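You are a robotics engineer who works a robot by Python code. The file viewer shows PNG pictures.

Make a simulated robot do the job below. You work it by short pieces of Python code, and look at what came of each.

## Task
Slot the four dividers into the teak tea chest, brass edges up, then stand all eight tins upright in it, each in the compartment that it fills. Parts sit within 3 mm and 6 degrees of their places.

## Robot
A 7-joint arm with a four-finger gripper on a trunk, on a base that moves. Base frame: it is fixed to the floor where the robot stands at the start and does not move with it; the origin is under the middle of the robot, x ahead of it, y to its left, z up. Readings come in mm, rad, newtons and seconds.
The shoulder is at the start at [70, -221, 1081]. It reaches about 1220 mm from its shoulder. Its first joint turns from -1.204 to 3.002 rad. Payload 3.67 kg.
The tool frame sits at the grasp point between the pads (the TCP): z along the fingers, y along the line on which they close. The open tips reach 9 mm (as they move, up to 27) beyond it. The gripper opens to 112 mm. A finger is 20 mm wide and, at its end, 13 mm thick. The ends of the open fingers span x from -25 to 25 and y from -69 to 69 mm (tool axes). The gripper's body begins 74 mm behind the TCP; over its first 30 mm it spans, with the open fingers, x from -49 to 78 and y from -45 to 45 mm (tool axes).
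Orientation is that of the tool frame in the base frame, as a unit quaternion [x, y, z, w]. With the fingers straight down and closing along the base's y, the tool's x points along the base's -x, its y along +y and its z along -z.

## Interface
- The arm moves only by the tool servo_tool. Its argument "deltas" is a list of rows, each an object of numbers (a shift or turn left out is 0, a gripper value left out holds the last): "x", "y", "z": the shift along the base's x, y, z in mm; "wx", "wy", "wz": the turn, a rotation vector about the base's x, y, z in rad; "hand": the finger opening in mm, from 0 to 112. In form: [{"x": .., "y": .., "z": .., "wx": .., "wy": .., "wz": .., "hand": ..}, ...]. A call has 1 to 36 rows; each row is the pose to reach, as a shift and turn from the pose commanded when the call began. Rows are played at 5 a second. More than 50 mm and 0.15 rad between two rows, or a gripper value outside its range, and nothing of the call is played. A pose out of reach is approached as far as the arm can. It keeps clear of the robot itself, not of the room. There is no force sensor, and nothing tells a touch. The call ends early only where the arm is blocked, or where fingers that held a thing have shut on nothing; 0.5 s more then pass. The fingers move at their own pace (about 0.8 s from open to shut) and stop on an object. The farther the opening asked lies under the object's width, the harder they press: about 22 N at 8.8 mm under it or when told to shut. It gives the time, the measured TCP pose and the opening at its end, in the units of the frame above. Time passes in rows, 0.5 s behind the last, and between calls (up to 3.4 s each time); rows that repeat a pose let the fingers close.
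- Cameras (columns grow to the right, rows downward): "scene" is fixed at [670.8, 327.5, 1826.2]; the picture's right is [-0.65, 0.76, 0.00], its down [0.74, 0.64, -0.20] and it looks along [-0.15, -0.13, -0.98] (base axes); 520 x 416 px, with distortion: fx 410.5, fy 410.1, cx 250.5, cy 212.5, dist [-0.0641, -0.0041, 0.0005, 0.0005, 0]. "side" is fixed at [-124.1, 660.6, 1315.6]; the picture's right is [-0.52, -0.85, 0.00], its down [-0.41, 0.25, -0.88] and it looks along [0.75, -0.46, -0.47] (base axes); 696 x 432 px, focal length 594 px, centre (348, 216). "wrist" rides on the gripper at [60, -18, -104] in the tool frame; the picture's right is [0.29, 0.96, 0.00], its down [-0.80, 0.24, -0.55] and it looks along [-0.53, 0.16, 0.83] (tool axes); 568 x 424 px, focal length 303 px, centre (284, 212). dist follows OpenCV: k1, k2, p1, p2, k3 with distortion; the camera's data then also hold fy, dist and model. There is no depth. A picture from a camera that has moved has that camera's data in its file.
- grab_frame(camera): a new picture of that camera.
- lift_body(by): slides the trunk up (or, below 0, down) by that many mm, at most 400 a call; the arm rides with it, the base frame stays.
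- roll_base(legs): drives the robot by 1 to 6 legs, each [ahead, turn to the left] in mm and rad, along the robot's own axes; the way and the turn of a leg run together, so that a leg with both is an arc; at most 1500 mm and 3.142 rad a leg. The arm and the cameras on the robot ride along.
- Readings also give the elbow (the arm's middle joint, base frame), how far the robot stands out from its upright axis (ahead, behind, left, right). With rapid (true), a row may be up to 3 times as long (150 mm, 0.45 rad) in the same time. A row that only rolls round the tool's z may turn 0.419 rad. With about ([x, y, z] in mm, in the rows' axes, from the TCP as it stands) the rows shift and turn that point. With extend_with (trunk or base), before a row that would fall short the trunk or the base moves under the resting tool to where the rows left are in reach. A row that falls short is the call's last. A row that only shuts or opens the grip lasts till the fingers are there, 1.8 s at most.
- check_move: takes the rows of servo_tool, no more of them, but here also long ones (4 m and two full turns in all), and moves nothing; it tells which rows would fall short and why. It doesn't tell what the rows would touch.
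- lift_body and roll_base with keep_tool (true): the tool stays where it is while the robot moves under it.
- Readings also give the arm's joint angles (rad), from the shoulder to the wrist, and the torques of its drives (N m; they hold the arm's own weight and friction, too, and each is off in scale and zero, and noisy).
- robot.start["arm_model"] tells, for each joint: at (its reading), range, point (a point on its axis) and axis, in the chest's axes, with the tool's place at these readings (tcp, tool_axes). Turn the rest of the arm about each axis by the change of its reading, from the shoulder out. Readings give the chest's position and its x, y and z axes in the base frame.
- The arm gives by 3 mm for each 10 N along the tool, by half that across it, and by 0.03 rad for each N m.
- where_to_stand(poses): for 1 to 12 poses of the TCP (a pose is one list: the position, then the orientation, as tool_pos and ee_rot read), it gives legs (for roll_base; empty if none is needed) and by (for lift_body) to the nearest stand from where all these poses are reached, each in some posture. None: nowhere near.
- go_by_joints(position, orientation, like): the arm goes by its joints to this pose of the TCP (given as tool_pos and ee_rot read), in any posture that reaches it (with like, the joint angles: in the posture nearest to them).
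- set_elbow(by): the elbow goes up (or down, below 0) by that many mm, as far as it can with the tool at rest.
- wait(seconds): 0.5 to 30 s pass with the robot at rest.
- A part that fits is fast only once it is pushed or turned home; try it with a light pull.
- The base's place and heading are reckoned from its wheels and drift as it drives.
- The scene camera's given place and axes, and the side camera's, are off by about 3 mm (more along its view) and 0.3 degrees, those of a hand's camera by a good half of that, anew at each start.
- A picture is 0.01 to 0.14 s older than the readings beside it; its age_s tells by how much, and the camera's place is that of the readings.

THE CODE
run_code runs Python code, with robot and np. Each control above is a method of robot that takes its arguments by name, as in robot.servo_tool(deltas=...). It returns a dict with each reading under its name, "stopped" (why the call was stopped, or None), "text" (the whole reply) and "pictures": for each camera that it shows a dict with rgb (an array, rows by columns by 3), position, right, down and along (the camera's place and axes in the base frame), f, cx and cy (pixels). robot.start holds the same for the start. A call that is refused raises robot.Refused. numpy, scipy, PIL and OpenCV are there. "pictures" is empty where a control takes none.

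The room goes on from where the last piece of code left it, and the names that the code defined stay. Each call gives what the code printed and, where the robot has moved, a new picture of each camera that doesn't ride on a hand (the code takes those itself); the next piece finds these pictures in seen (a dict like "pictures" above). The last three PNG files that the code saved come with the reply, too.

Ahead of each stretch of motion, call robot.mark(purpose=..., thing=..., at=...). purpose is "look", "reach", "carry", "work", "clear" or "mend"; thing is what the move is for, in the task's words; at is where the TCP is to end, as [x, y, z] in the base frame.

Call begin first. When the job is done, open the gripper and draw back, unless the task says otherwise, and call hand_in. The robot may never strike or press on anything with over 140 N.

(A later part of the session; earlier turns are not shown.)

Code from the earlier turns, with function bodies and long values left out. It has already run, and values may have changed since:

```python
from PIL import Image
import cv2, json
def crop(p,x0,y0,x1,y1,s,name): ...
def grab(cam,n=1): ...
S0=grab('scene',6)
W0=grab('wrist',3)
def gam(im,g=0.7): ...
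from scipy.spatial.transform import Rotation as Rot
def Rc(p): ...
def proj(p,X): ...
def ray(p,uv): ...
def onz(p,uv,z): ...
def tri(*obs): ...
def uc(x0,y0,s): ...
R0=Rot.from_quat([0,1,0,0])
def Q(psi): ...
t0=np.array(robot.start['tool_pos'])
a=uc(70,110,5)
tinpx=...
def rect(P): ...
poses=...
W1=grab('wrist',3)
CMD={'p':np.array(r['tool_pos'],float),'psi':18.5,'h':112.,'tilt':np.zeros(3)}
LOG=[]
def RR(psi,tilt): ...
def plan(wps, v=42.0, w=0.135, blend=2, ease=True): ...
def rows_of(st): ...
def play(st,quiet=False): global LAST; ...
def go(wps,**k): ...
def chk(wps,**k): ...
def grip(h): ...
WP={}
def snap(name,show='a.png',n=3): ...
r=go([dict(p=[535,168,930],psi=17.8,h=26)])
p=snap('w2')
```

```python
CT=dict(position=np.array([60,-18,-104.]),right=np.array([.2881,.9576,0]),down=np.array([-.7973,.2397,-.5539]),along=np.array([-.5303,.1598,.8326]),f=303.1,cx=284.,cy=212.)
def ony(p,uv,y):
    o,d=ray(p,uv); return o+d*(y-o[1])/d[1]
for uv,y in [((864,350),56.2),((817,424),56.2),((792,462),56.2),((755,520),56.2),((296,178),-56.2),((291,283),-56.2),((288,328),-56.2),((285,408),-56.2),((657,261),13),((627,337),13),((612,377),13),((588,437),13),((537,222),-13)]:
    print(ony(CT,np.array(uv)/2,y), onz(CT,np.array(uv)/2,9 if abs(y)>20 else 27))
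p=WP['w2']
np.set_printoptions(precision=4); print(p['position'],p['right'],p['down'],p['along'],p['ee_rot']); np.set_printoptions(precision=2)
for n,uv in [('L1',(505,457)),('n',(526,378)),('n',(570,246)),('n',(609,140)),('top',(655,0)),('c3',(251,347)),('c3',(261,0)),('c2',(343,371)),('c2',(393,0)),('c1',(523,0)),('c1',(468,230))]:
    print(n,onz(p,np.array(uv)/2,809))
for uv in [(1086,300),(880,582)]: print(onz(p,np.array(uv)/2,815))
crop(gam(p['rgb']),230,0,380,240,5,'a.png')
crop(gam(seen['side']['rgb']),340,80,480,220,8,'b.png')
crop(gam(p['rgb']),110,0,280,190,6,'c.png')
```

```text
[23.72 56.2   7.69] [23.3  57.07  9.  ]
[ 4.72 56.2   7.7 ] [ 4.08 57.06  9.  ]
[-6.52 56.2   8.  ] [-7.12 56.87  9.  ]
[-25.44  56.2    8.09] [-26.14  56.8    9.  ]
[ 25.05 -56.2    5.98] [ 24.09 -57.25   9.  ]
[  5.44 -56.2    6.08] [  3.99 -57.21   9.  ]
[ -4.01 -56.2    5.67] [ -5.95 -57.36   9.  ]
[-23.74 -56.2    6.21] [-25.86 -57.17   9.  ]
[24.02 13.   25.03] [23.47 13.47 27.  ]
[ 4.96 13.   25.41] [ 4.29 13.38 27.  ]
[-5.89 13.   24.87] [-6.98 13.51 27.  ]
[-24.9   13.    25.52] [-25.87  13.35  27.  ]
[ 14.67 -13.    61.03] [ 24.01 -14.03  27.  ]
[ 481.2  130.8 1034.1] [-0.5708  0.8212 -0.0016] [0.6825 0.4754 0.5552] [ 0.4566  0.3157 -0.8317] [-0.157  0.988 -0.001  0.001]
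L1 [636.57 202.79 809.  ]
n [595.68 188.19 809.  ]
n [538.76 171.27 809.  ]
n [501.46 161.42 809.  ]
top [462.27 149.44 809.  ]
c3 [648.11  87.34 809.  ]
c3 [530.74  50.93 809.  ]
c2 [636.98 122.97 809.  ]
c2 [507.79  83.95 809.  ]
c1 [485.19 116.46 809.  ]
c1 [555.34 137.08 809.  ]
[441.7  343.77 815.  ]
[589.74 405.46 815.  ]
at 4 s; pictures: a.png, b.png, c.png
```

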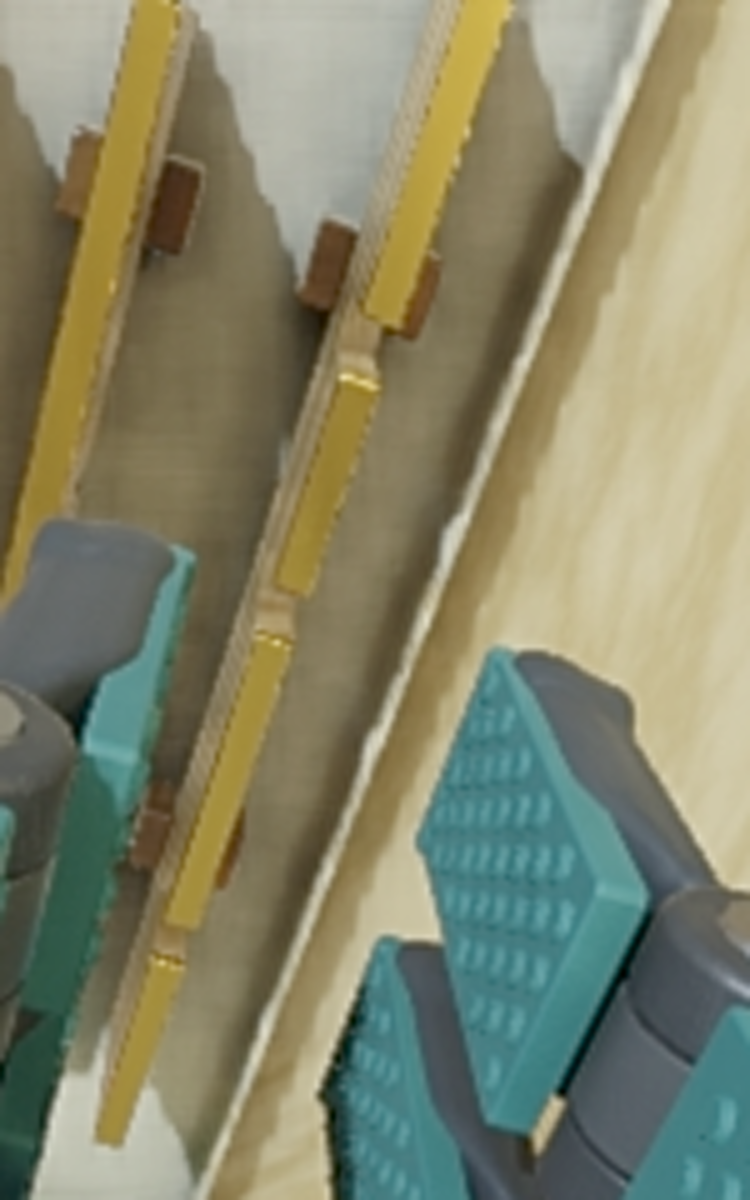

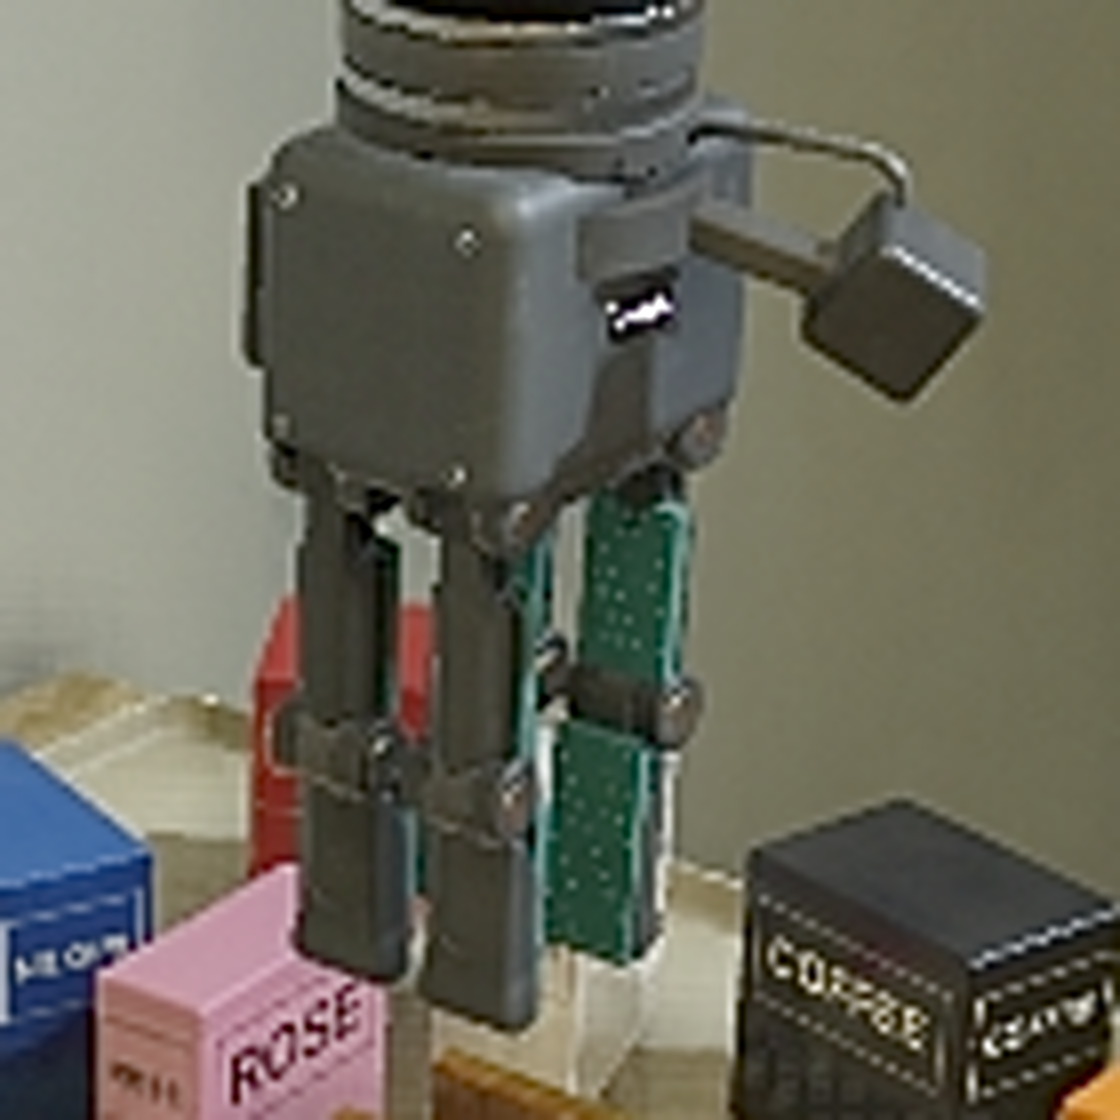

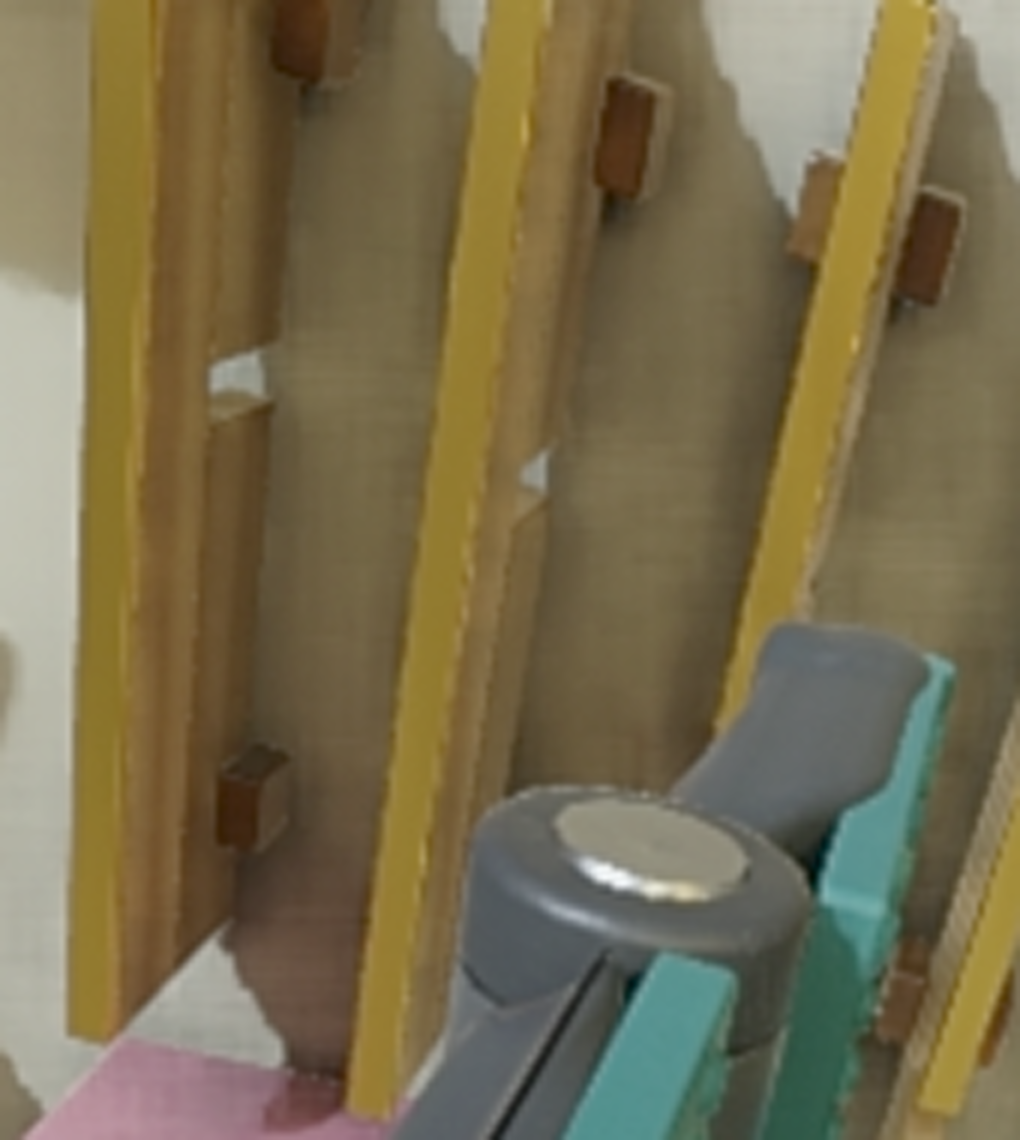

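```python
CMD['p']=CMD['p']+np.array([-1.7,-1.5,0.7]); CMD['psi']+=0.2
robot.mark(purpose='reach',thing='long divider',at=[543.8,174.2,816])
r=go([dict(p=[543.8,174.2,846],psi=17.1,v=30)])
p=snap('w3')
def camtcp(p):
    R=Rc(p).T@Rc(CT); t=p['position']-R@CT['position']
    return t,np.degrees((Rot.from_matrix(R)*R0.inv()).as_euler('zyx'))
print(camtcp(p))
crop(gam(p['rgb']),230,0,400,290,4,'b.png')
```

```text
t 5.4 cmd [543.8 174.2 846. ] 17.1 err [ 0.9  2.4 -0.5] rot [-0.02  0.11  0.04] w 25.9 tq [34.26, 11.67, 0.77, -6.85, -0.04, -0.03, -0.13] q [2.592, -0.234, 0.337, 2.135, 0.035, -0.415, 0.4]
(array([546.15, 174.85, 844.68]), array([17.1 ,  0.06, -0.11]))
at 5 s; pictures: scene, side, a.png, b.png
```

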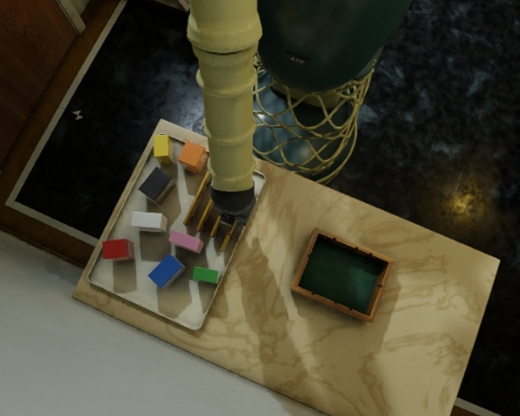

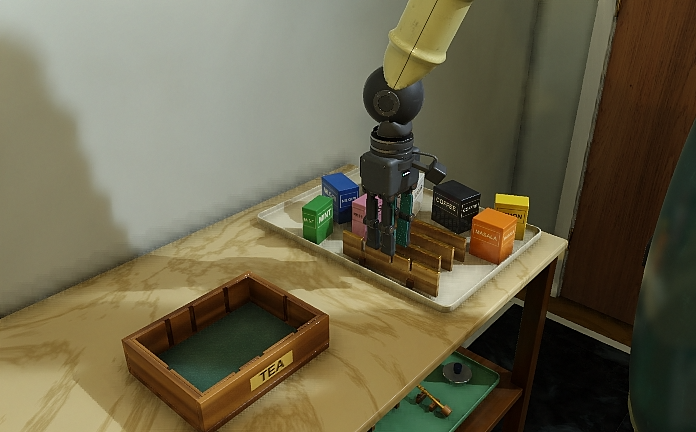

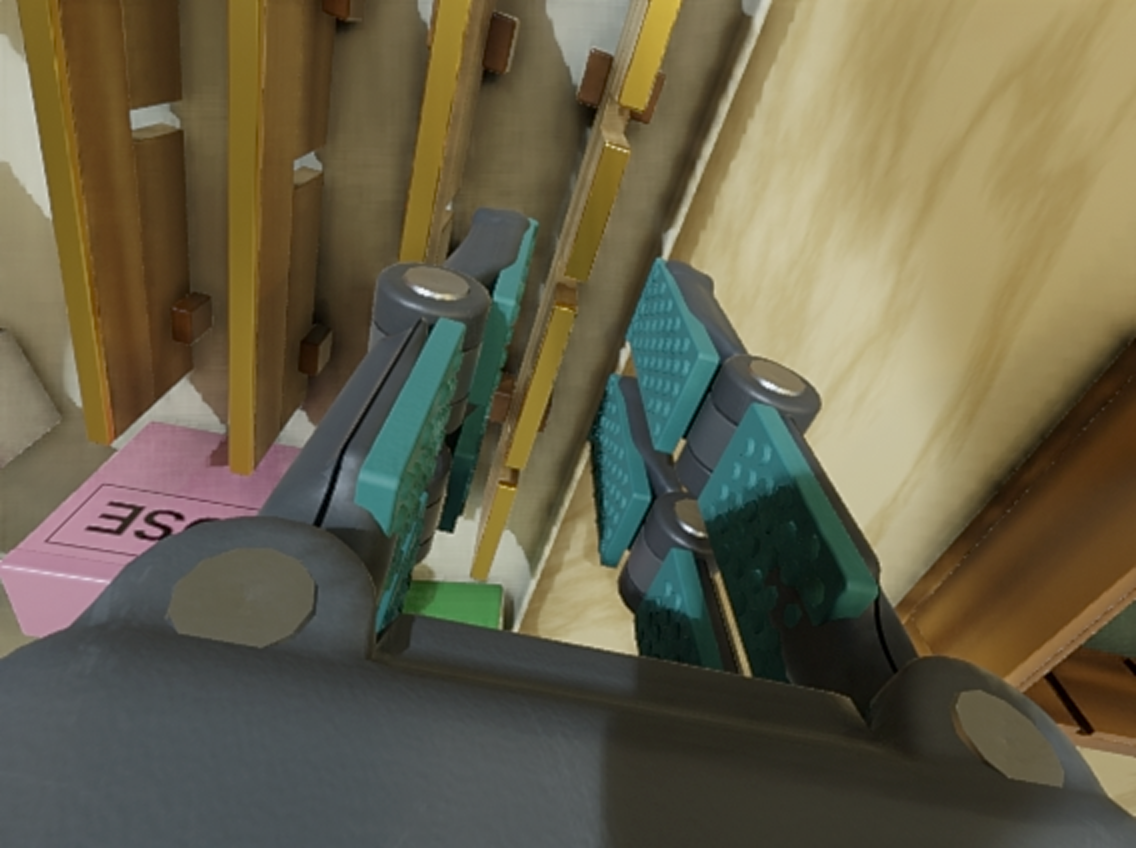

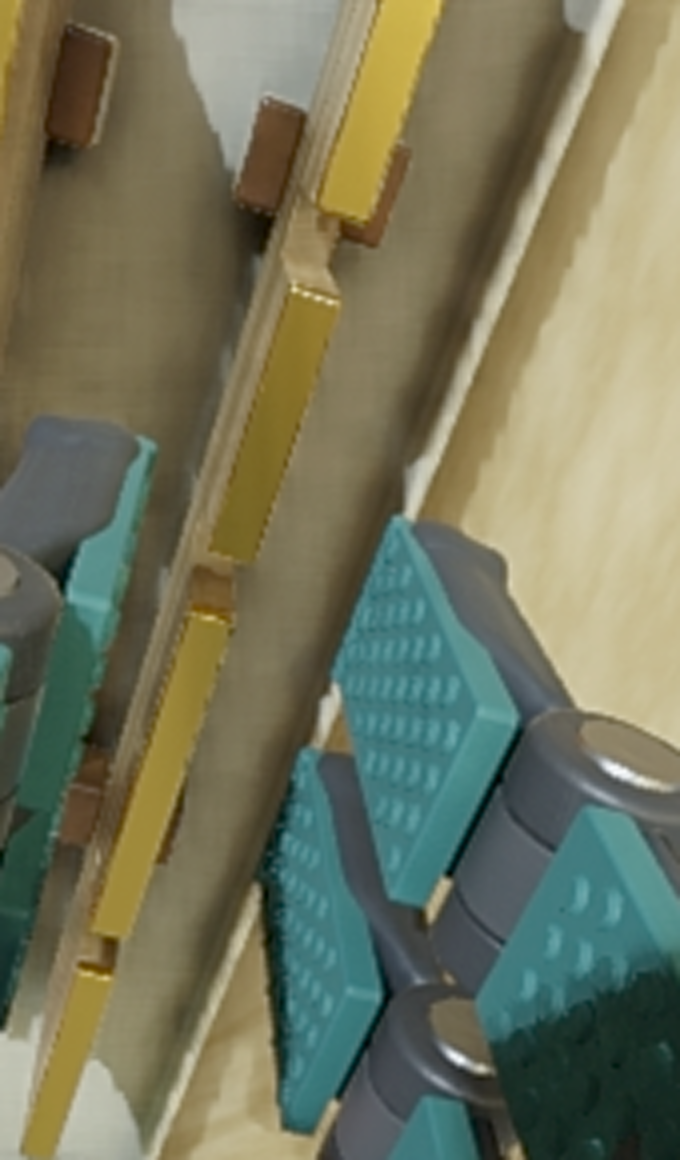

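```python
a=uc(230,0,4); b=uc(230,0,5)
A3=[a(*q) for q in [(342,217),(314,294),(232,559),(211,612),(104,936),(94,966),(36,1158)]]+[(50.5,222),(120.5,237)]
A2=[b(*q) for q in [(383,324),(358,380),(292,593),(274,636),(181,927),(168,959),(108,1143)]]+[(110+88/6,1039/6),(110+370/6,1115/6)]
for u,v in zip(A3,A2):
    X,e=tri((WP['w3'],u),(WP['w2'],v)); print(X,round(e,2),onz(CT,u,36.5),onz(CT,v,121.5))
for q in [(319,211),(366,222),(290,289),(339,299)]: print(onz(CT,a(*q),36.5))
print(onz(CT,(447/2,210/2),82),onz(CT,(322/2,162/2),82),onz(CT,(182/2,115/2),82))
crop(gam(WP['w3']['rgb']),190,50,260,140,12,'a.png')
```

```text
[500.62 164.48 774.58] 0.74 [49.29 -1.15 36.5 ] [ 35.09   5.47 121.5 ]
[513.37 171.94 736.77] 0.17 [41.53 -1.5  36.5 ] [ 27.48   4.47 121.5 ]
[533.82 169.83 814.08] 0.82 [10.99 -1.23 36.5 ] [ -3.05   4.41 121.5 ]
[539.73 170.83 816.67] 0.78 [ 3.77 -1.71 36.5 ] [-10.     3.72 121.5 ]
[588.99 186.09 814.22] 1.15 [-49.02  -2.28  36.5 ] [-62.14   3.09 121.5 ]
[597.15 188.73 810.62] 0.97 [-54.93  -2.36  36.5 ] [-68.79   2.56 121.5 ]
[633.78 199.78 814.16] 0.78 [-97.99  -1.97  36.5 ] [-110.      1.81  121.5 ]
[643.97  87.89 814.78] 0.1 [ -74.32 -116.35   36.5 ] [ -84.65 -111.44  121.5 ]
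[632.65 123.11 815.39] 0.34 [-74.17 -78.18  36.5 ] [-85.55 -73.3  121.5 ]
[49.12 -3.61 36.5 ]
[49.57  1.39 36.5 ]
[41.25 -4.11 36.5 ]
[41.83  1.23 36.5 ]
[  4.57 -39.    82.  ] [  7.48 -75.7   82.  ] [   8.72 -113.47   82.  ]
at 5 s; pictures: a.png
```

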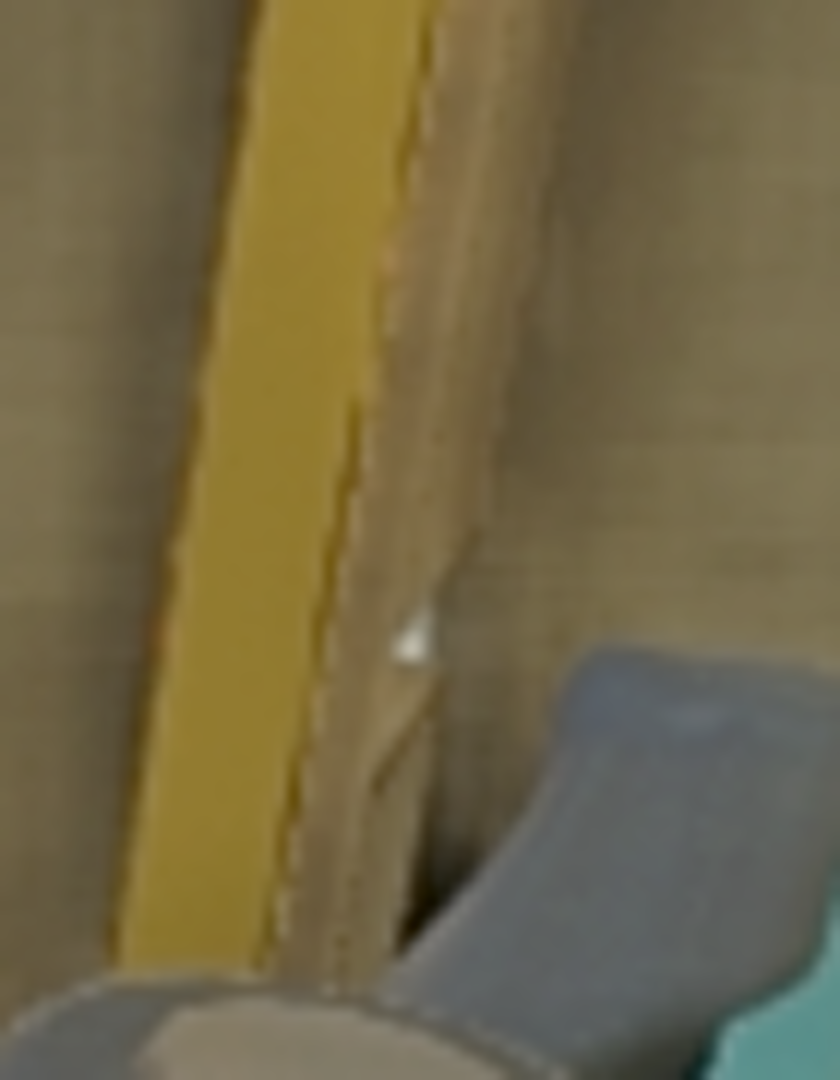

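```python
def tl(x=0,y=0,z=0):  # tool-frame shift -> base
    return Q(CMD['psi']).apply([x,y,z])
r=go([dict(d=tl(-1,-1.3,30),psi=16.75,v=25)],blend=1.5)
snap('w4',None)
r=grip(0)
p=snap('w5')
print(camtcp(WP['w4']),camtcp(p))
crop(gam(seen['side']['rgb']),330,170,480,310,8,'b.png')
```

```text
t 6.6 cmd [545.14 173.25 816.  ] 16.75 err [-0.54  0.45 -2.1 ] rot [-0.13  0.1  -0.2 ] w 25.9 tq [35.88, 10.87, 1.19, -6.03, -0.08, -0.2, -0.14] q [2.527, -0.23, 0.333, 2.133, -0.033, -0.36, 0.466]
t 7.4 cmd [545.14 173.25 816.  ] 16.75 err [-0.54  0.35 -2.1 ] rot [-0.13  0.1  -0.2 ] w 5.7 tq [34.72, 10.85, 0.81, -5.92, -0.15, -0.13, -0.08] q [2.527, -0.229, 0.332, 2.133, -0.033, -0.36, 0.464]
(array([545.77, 172.66, 814.85]), array([16.52,  0.07,  0.02])) (array([545.8 , 172.5 , 814.86]), array([16.58,  0.1 ,  0.07]))
at 7 s; pictures: scene, side, a.png, b.png
```

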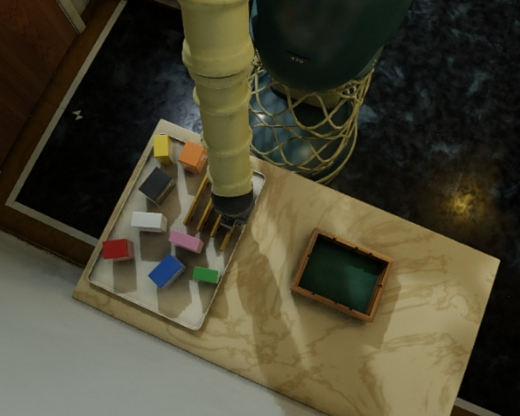

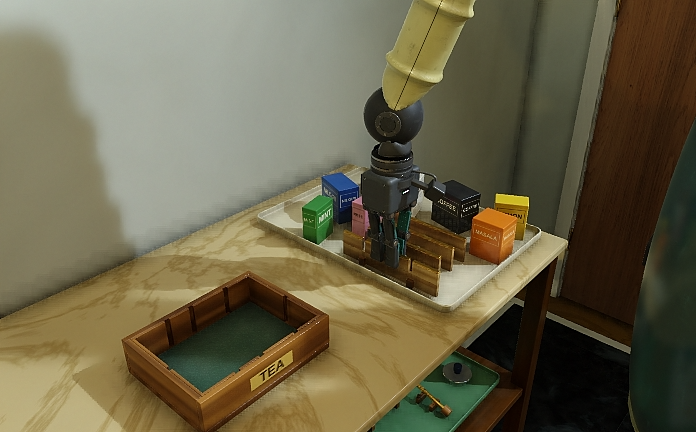

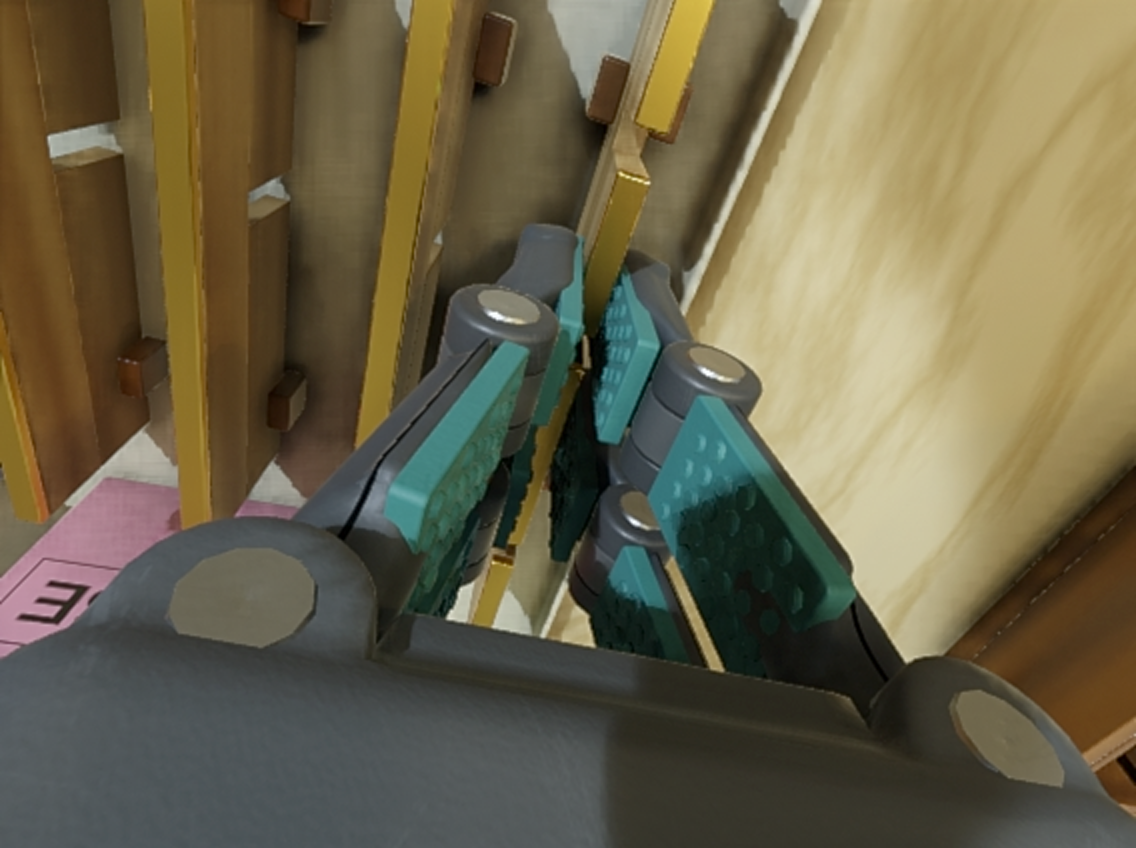

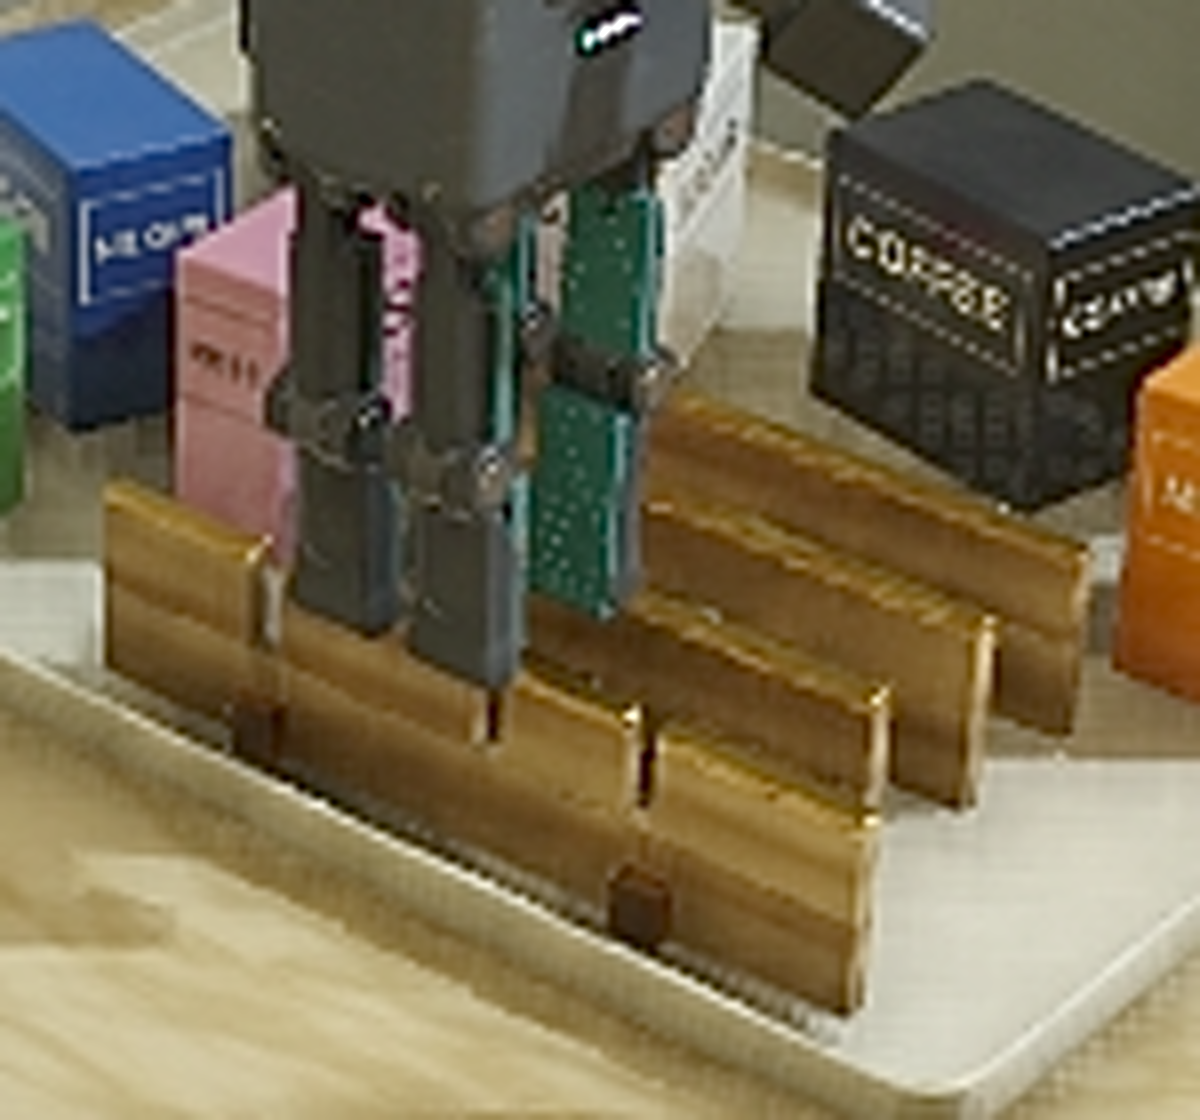

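```python
def vcam(pos,psi,ct=None):
    ct=ct or CT
    R=Q(psi).as_matrix(); M=Rc(ct)@R.T
    return dict(position=np.array(pos)+R@ct['position'],right=M[0],down=M[1],along=M[2],f=303.1,cx=284.,cy=212.)
ch=np.array([[448,359.4,815],[390.6,539,815],[523.7,581,815],[580.6,403,815]])
im=cv2.resize(WP['w5']['rgb'],None,fx=2,fy=2)
for (pos,psi),c in zip([((510,330,930),-15),((495,370,940),-25),((500,350,940),0),((476.5,467.5,900),-72.3)],[(255,0,0),(0,255,0),(0,0,255),(255,255,255)]):
    cv2.polylines(im,[(proj(vcam(pos,psi),ch)*2).astype(np.int32)],True,c,2)
Image.fromarray(im).save('a.png')
crop(gam(WP['w5']['rgb']),270,0,370,140,8,'b.png')
crop(gam(WP['w5']['rgb']),220,160,320,320,7,'c.png')
```

```text
at 7 s; pictures: a.png, b.png, c.png
```

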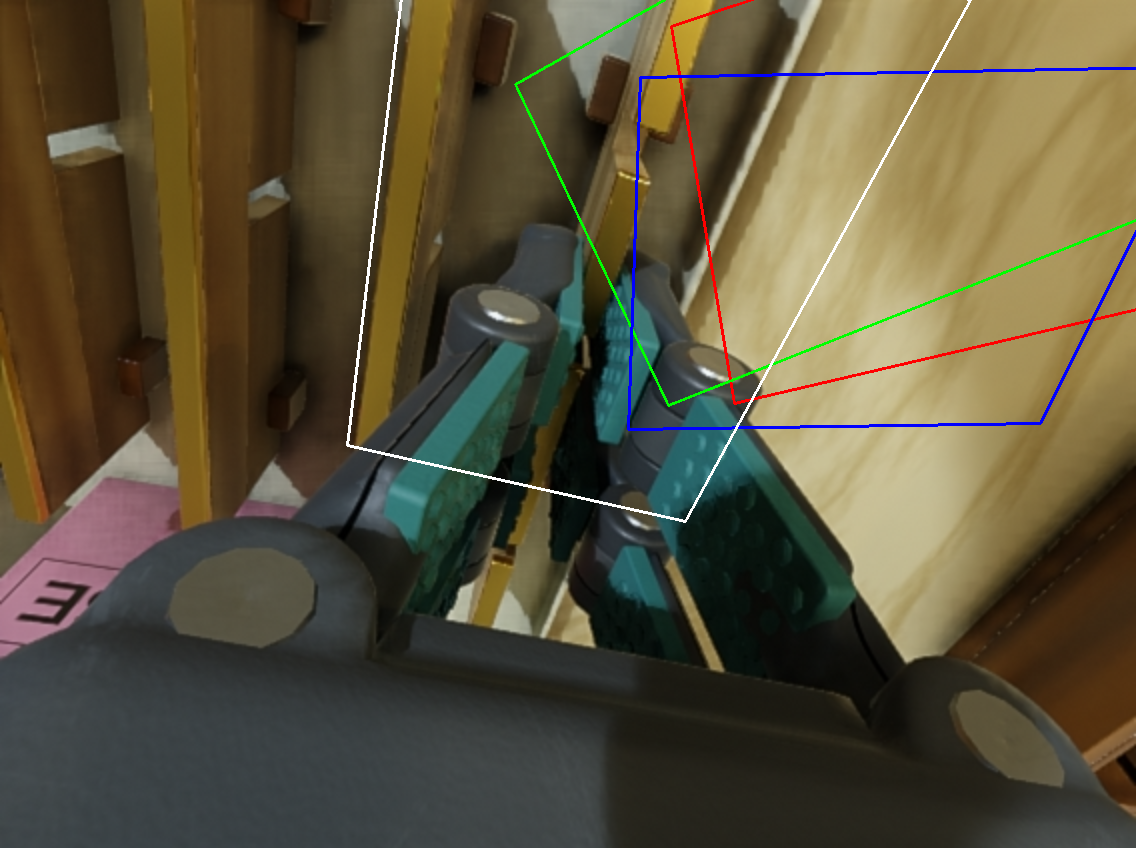

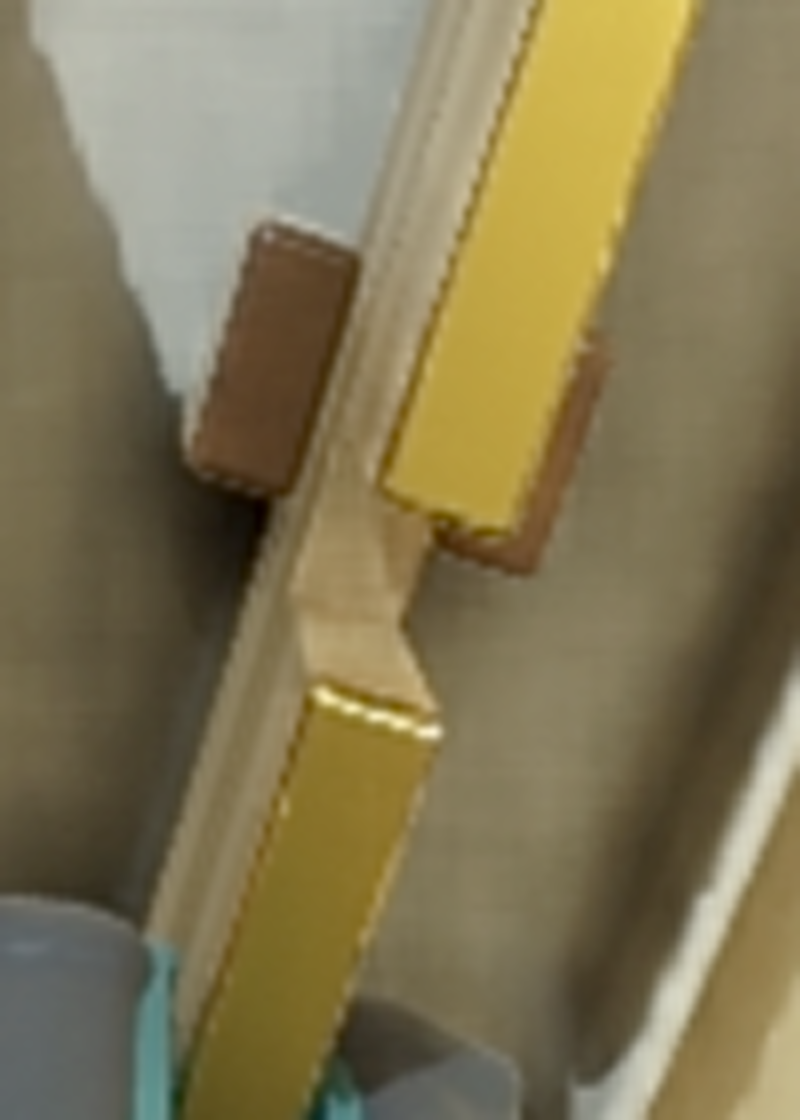

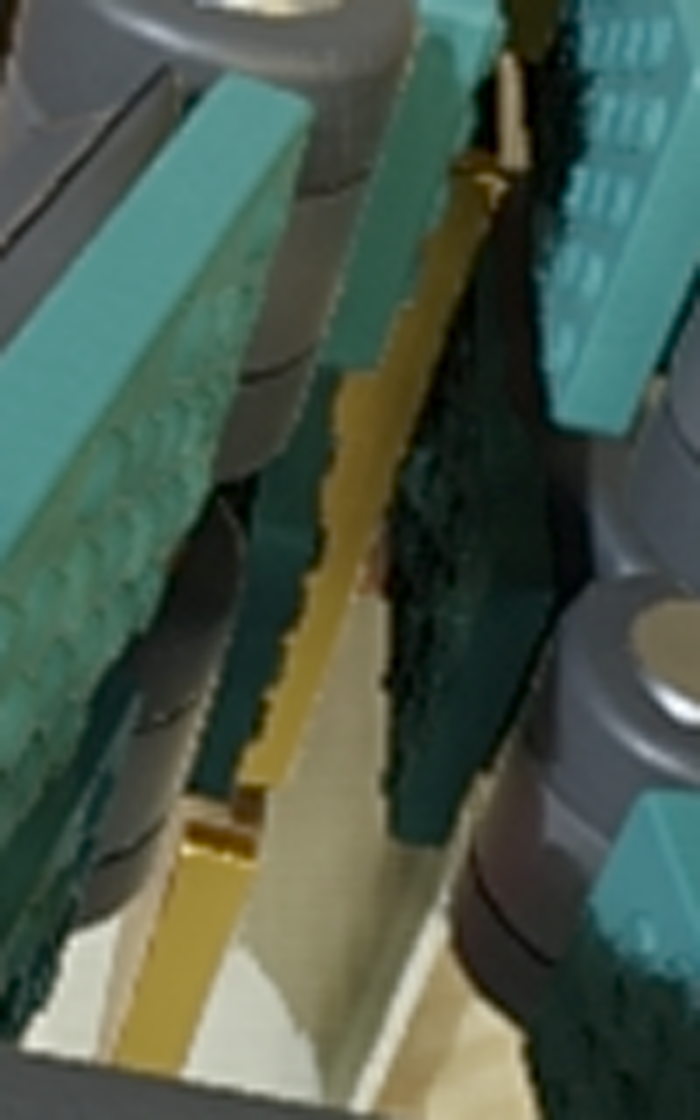

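```python
robot.mark(purpose='carry',thing='long divider',at=[476.5,467.5,890])
r=go([dict(z=905,v=35),dict(p=[505,318,930],psi=-3)])
p=snap('w6','a.png'); print(camtcp(p))
r=go([dict(p=[476.5,467.5,900],psi=-72.3)])
p=snap('w7','b.png'); print(camtcp(p))
```

```text
t 9.6 cmd [505. 318. 930.] -3.0 err [ 2.   1.8 -1.3] rot [-0.12 -0.11 -0.32] w 5.7 tq [33.53, 16.78, 3.16, -10.35, 0.0, -0.14, -0.12] q [2.621, -0.225, 0.609, 1.925, -0.202, -0.679, 1.173]
(array([506.86, 319.4 , 929.38]), array([-3.37, -0.  , -0.08]))
t 13.6 cmd [476.5 467.5 900. ] -72.3 err [ 0.   0.8 -1.1] rot [ 0.51 -0.09 -0.13] w 5.7 tq [38.31, 18.11, 8.34, -10.86, -0.16, -0.06, -0.09] q [2.368, -0.286, 0.826, 1.632, -0.529, -0.838, 2.747]
(array([475.56, 468.38, 897.5 ]), array([-72.4 ,  -0.09,   0.51]))
at 14 s; pictures: scene, side, a.png, b.png
```

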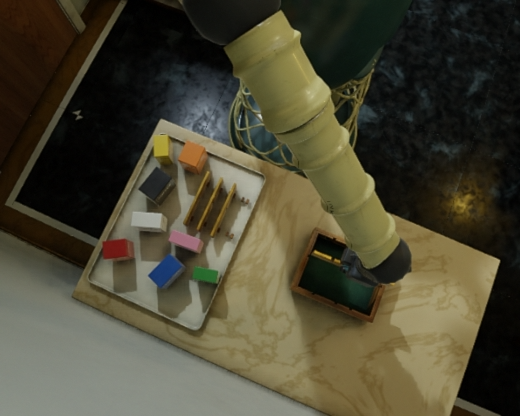

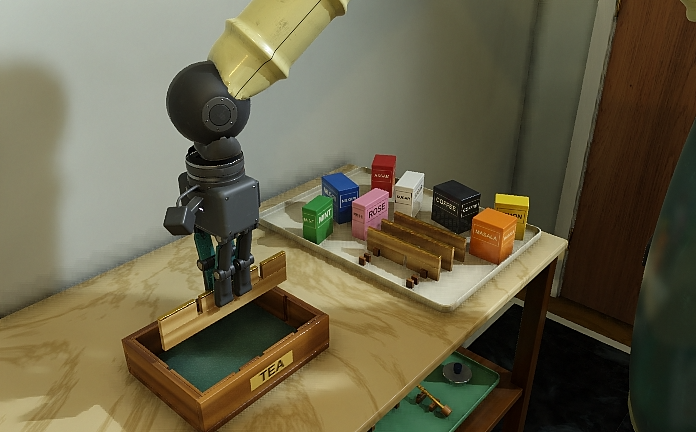

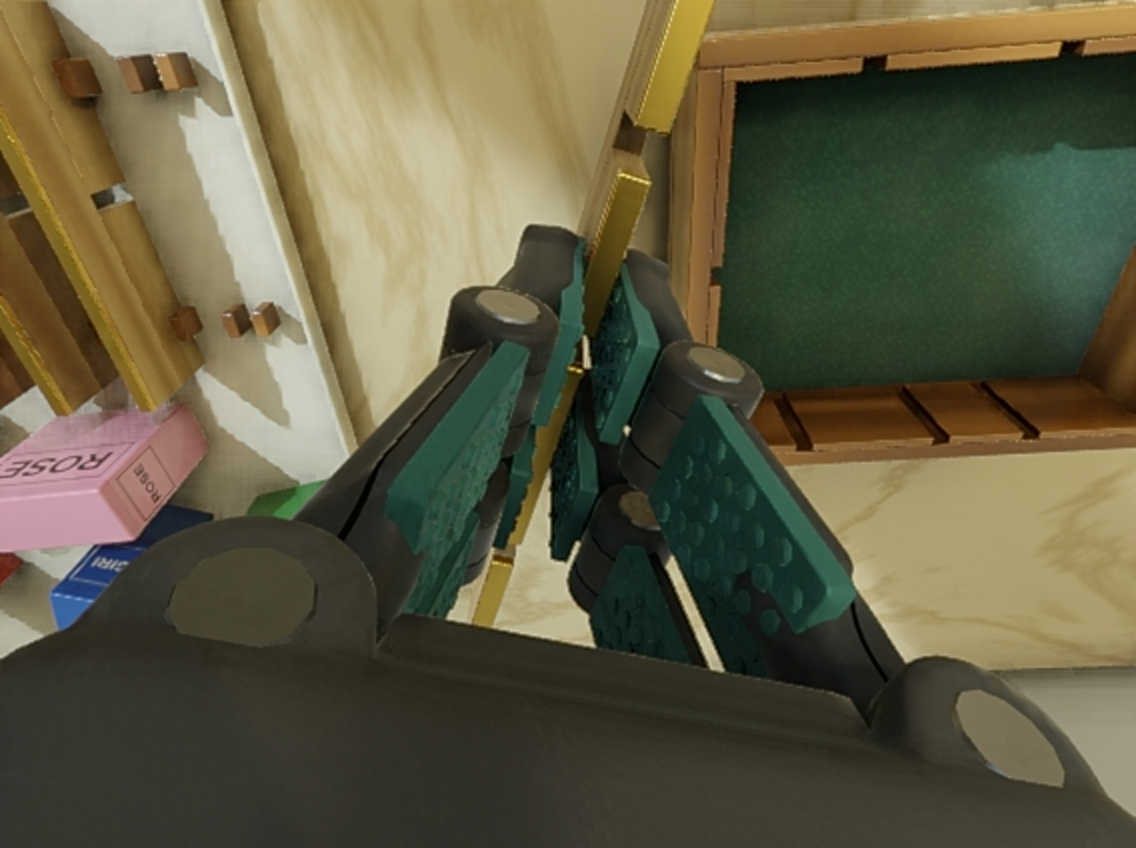

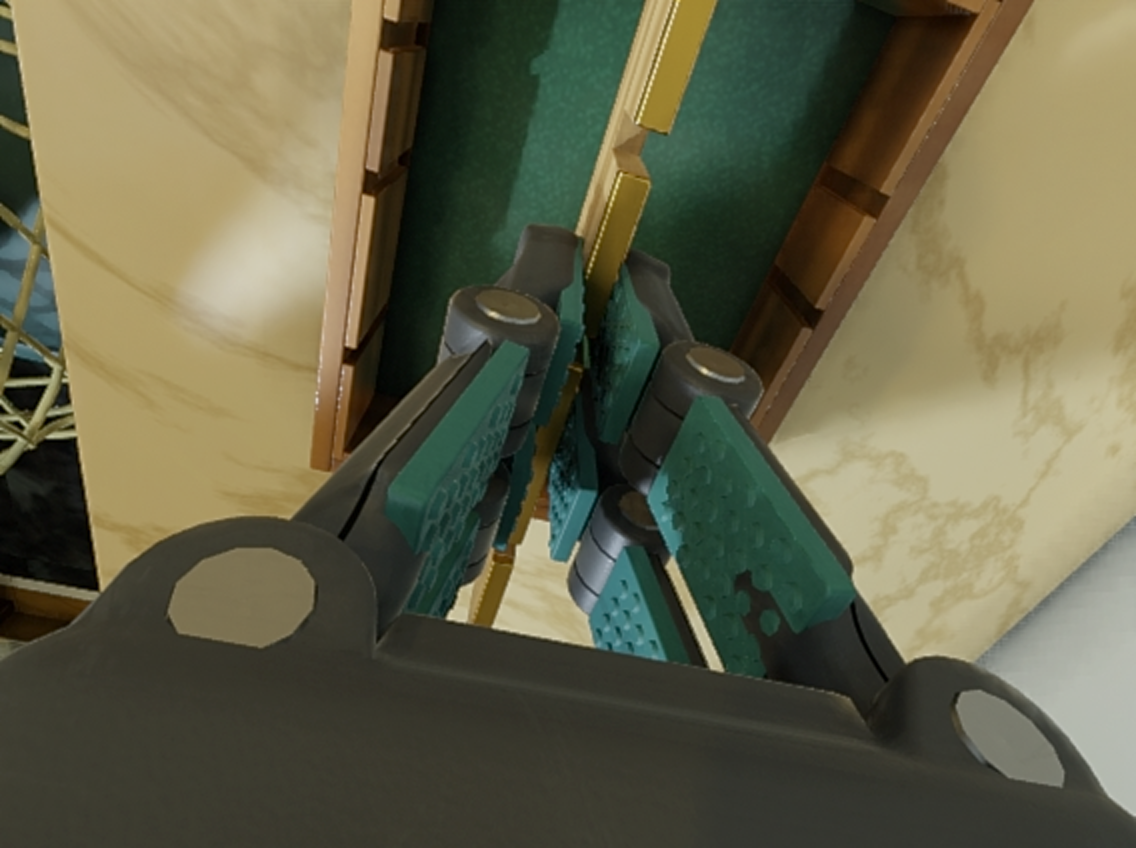

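```python
CH=dict(o=np.array([448.,359.4,0]),a=17.7)
def c2w(P,ch=None):
    ch=ch or CH; return Rot.from_euler('z',ch['a'],degrees=True).apply(P)+ch['o']
def w2c(P,ch=None):
    ch=ch or CH; return Rot.from_euler('z',-ch['a'],degrees=True).apply(np.array(P)-ch['o'])
def ortho(p,z,name,xr=(-25,165),yr=(-25,215),s=5,g=.7,lines=None):
    Y,X=np.meshgrid(yr[0]+(np.arange((yr[1]-yr[0])*s)+.5)/s,xr[0]+(np.arange((xr[1]-xr[0])*s)+.5)/s)
    uv=proj(p,c2w(np.stack([X.ravel(),Y.ravel(),np.full(X.size,z)],1))).reshape(*X.shape,2).astype(np.float32)-.5
    im=cv2.remap(gam(p['rgb'],g),uv[...,0],uv[...,1],cv2.INTER_CUBIC)
    for x in range(int(np.ceil(xr[0]/10))*10,xr[1],10):
        v=int((x-xr[0])*s); cv2.line(im,(0,v),(8,v),(255,255,255)); cv2.putText(im,str(x),(10,v+4),0,.4,(255,255,255))
    for y in range(int(np.ceil(yr[0]/10))*10,yr[1],10):
        u=int((y-yr[0])*s); cv2.line(im,(u,0),(u,8),(255,255,255)); cv2.putText(im,str(y),(u-10,20),0,.4,(255,255,255))
    for L in lines or []:
        cv2.polylines(im,[np.array([[(q[1]-yr[0])*s-.5,(q[0]-xr[0])*s-.5] for q in L]).round().astype(np.int32)],False,(0,255,255),1)
    if name: Image.fromarray(im).save(name)
    return im
ortho(WP['w6'],814,'a.png'); ortho(WP['w7'],814,'b.png'); 
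crop(gam(WP['w7']['rgb']),145,0,235,245,5,'c.png')
```

```text
at 14 s; pictures: a.png, b.png, c.png
```

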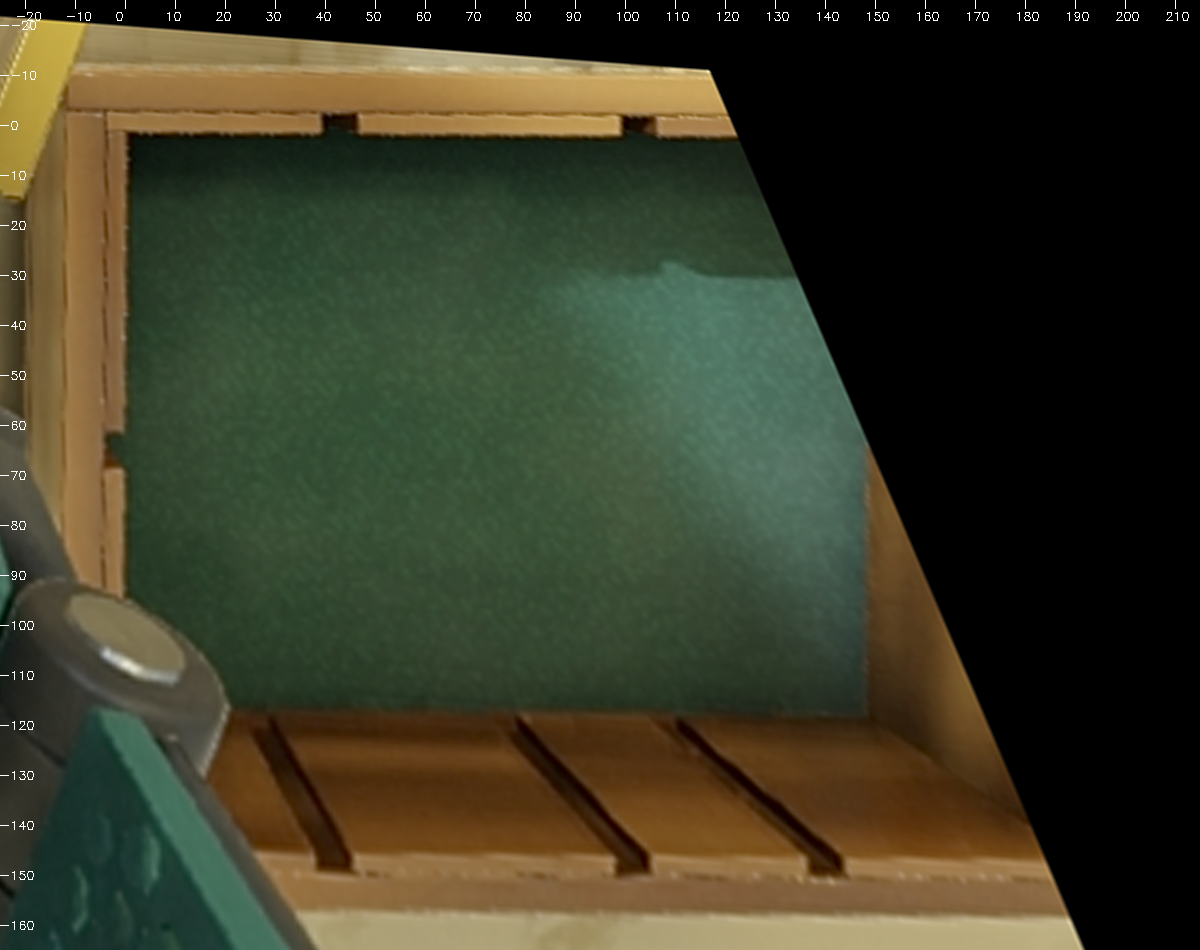

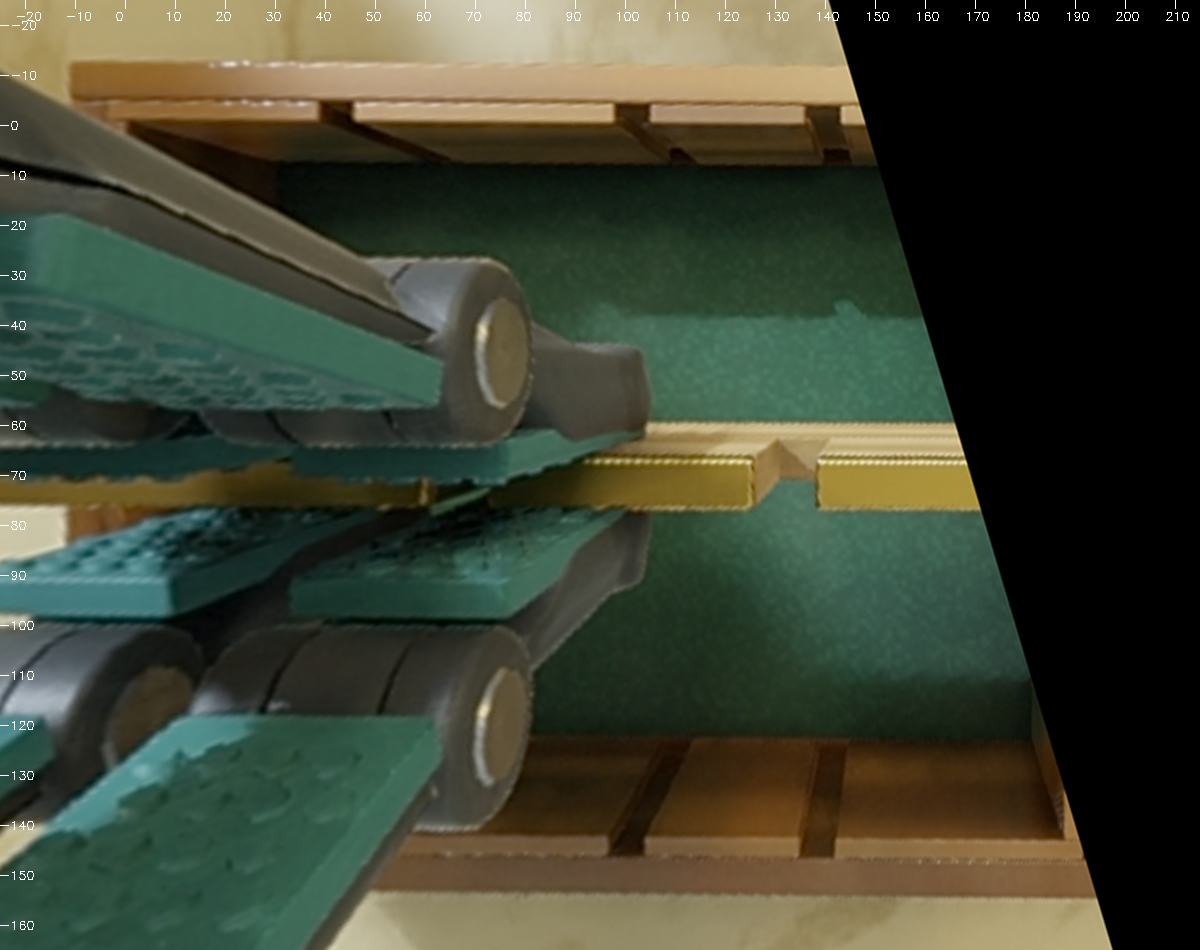

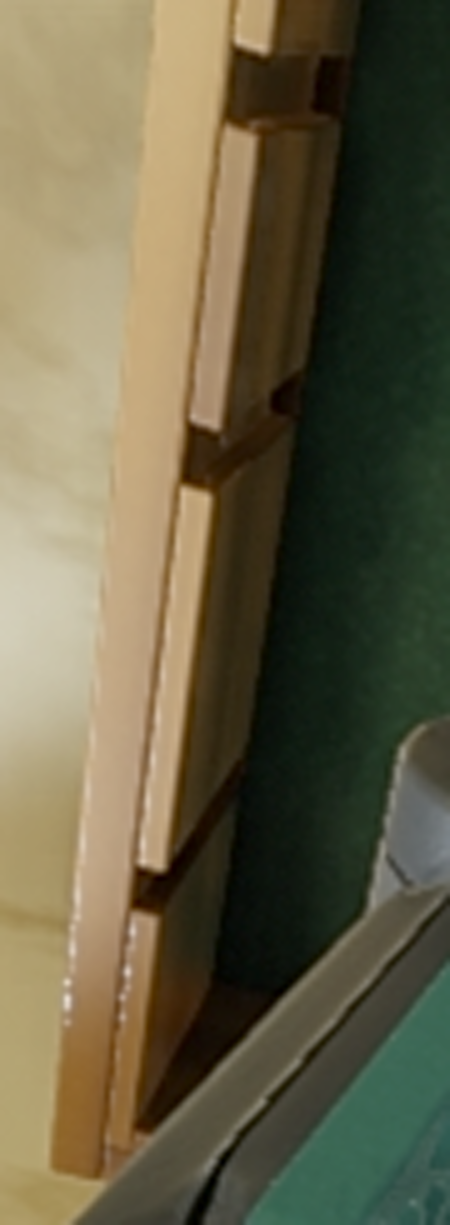

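```python
p=WP['w7']; print(w2c(p['position']),w2c(camtcp(p)[0]))
def cd(x=0,y=0,z=0): return Rot.from_euler('z',CH['a'],degrees=True).apply([x,y,z])
robot.mark(purpose='carry',thing='long divider',at=[480,466,820])
r=go([dict(d=cd(3.0,-2.0,-26),psi=-72.6,v=20)],blend=1.5)
p=snap('w8',None); print(camtcp(p),w2c(p['position']),w2c(camtcp(p)[0]))
ortho(p,814,'a.png')
D=grab('side',4); crop(gam(D['rgb']),115,255,335,400,6,'b.png')
```

```text
[  41.06  154.64 1001.9 ] [ 59.39  95.44 897.5 ]
t 14.7 cmd [479.97 466.51 874.  ] -72.6 err [ 1.43 -0.11 -0.1 ] rot [-0.14 -0.18 -0.15] w 5.7 tq [38.76, 17.37, 8.86, -10.46, -0.15, -0.05, -0.07] q [2.325, -0.291, 0.813, 1.628, -0.574, -0.824, 2.78]
(array([480.95, 467.04, 872.94]), array([-72.8 ,  -0.17,  -0.03])) [ 46.36 152.84 976.8 ] [ 64.12  92.53 872.94]
at 15 s; pictures: scene, side, a.png, b.png
```

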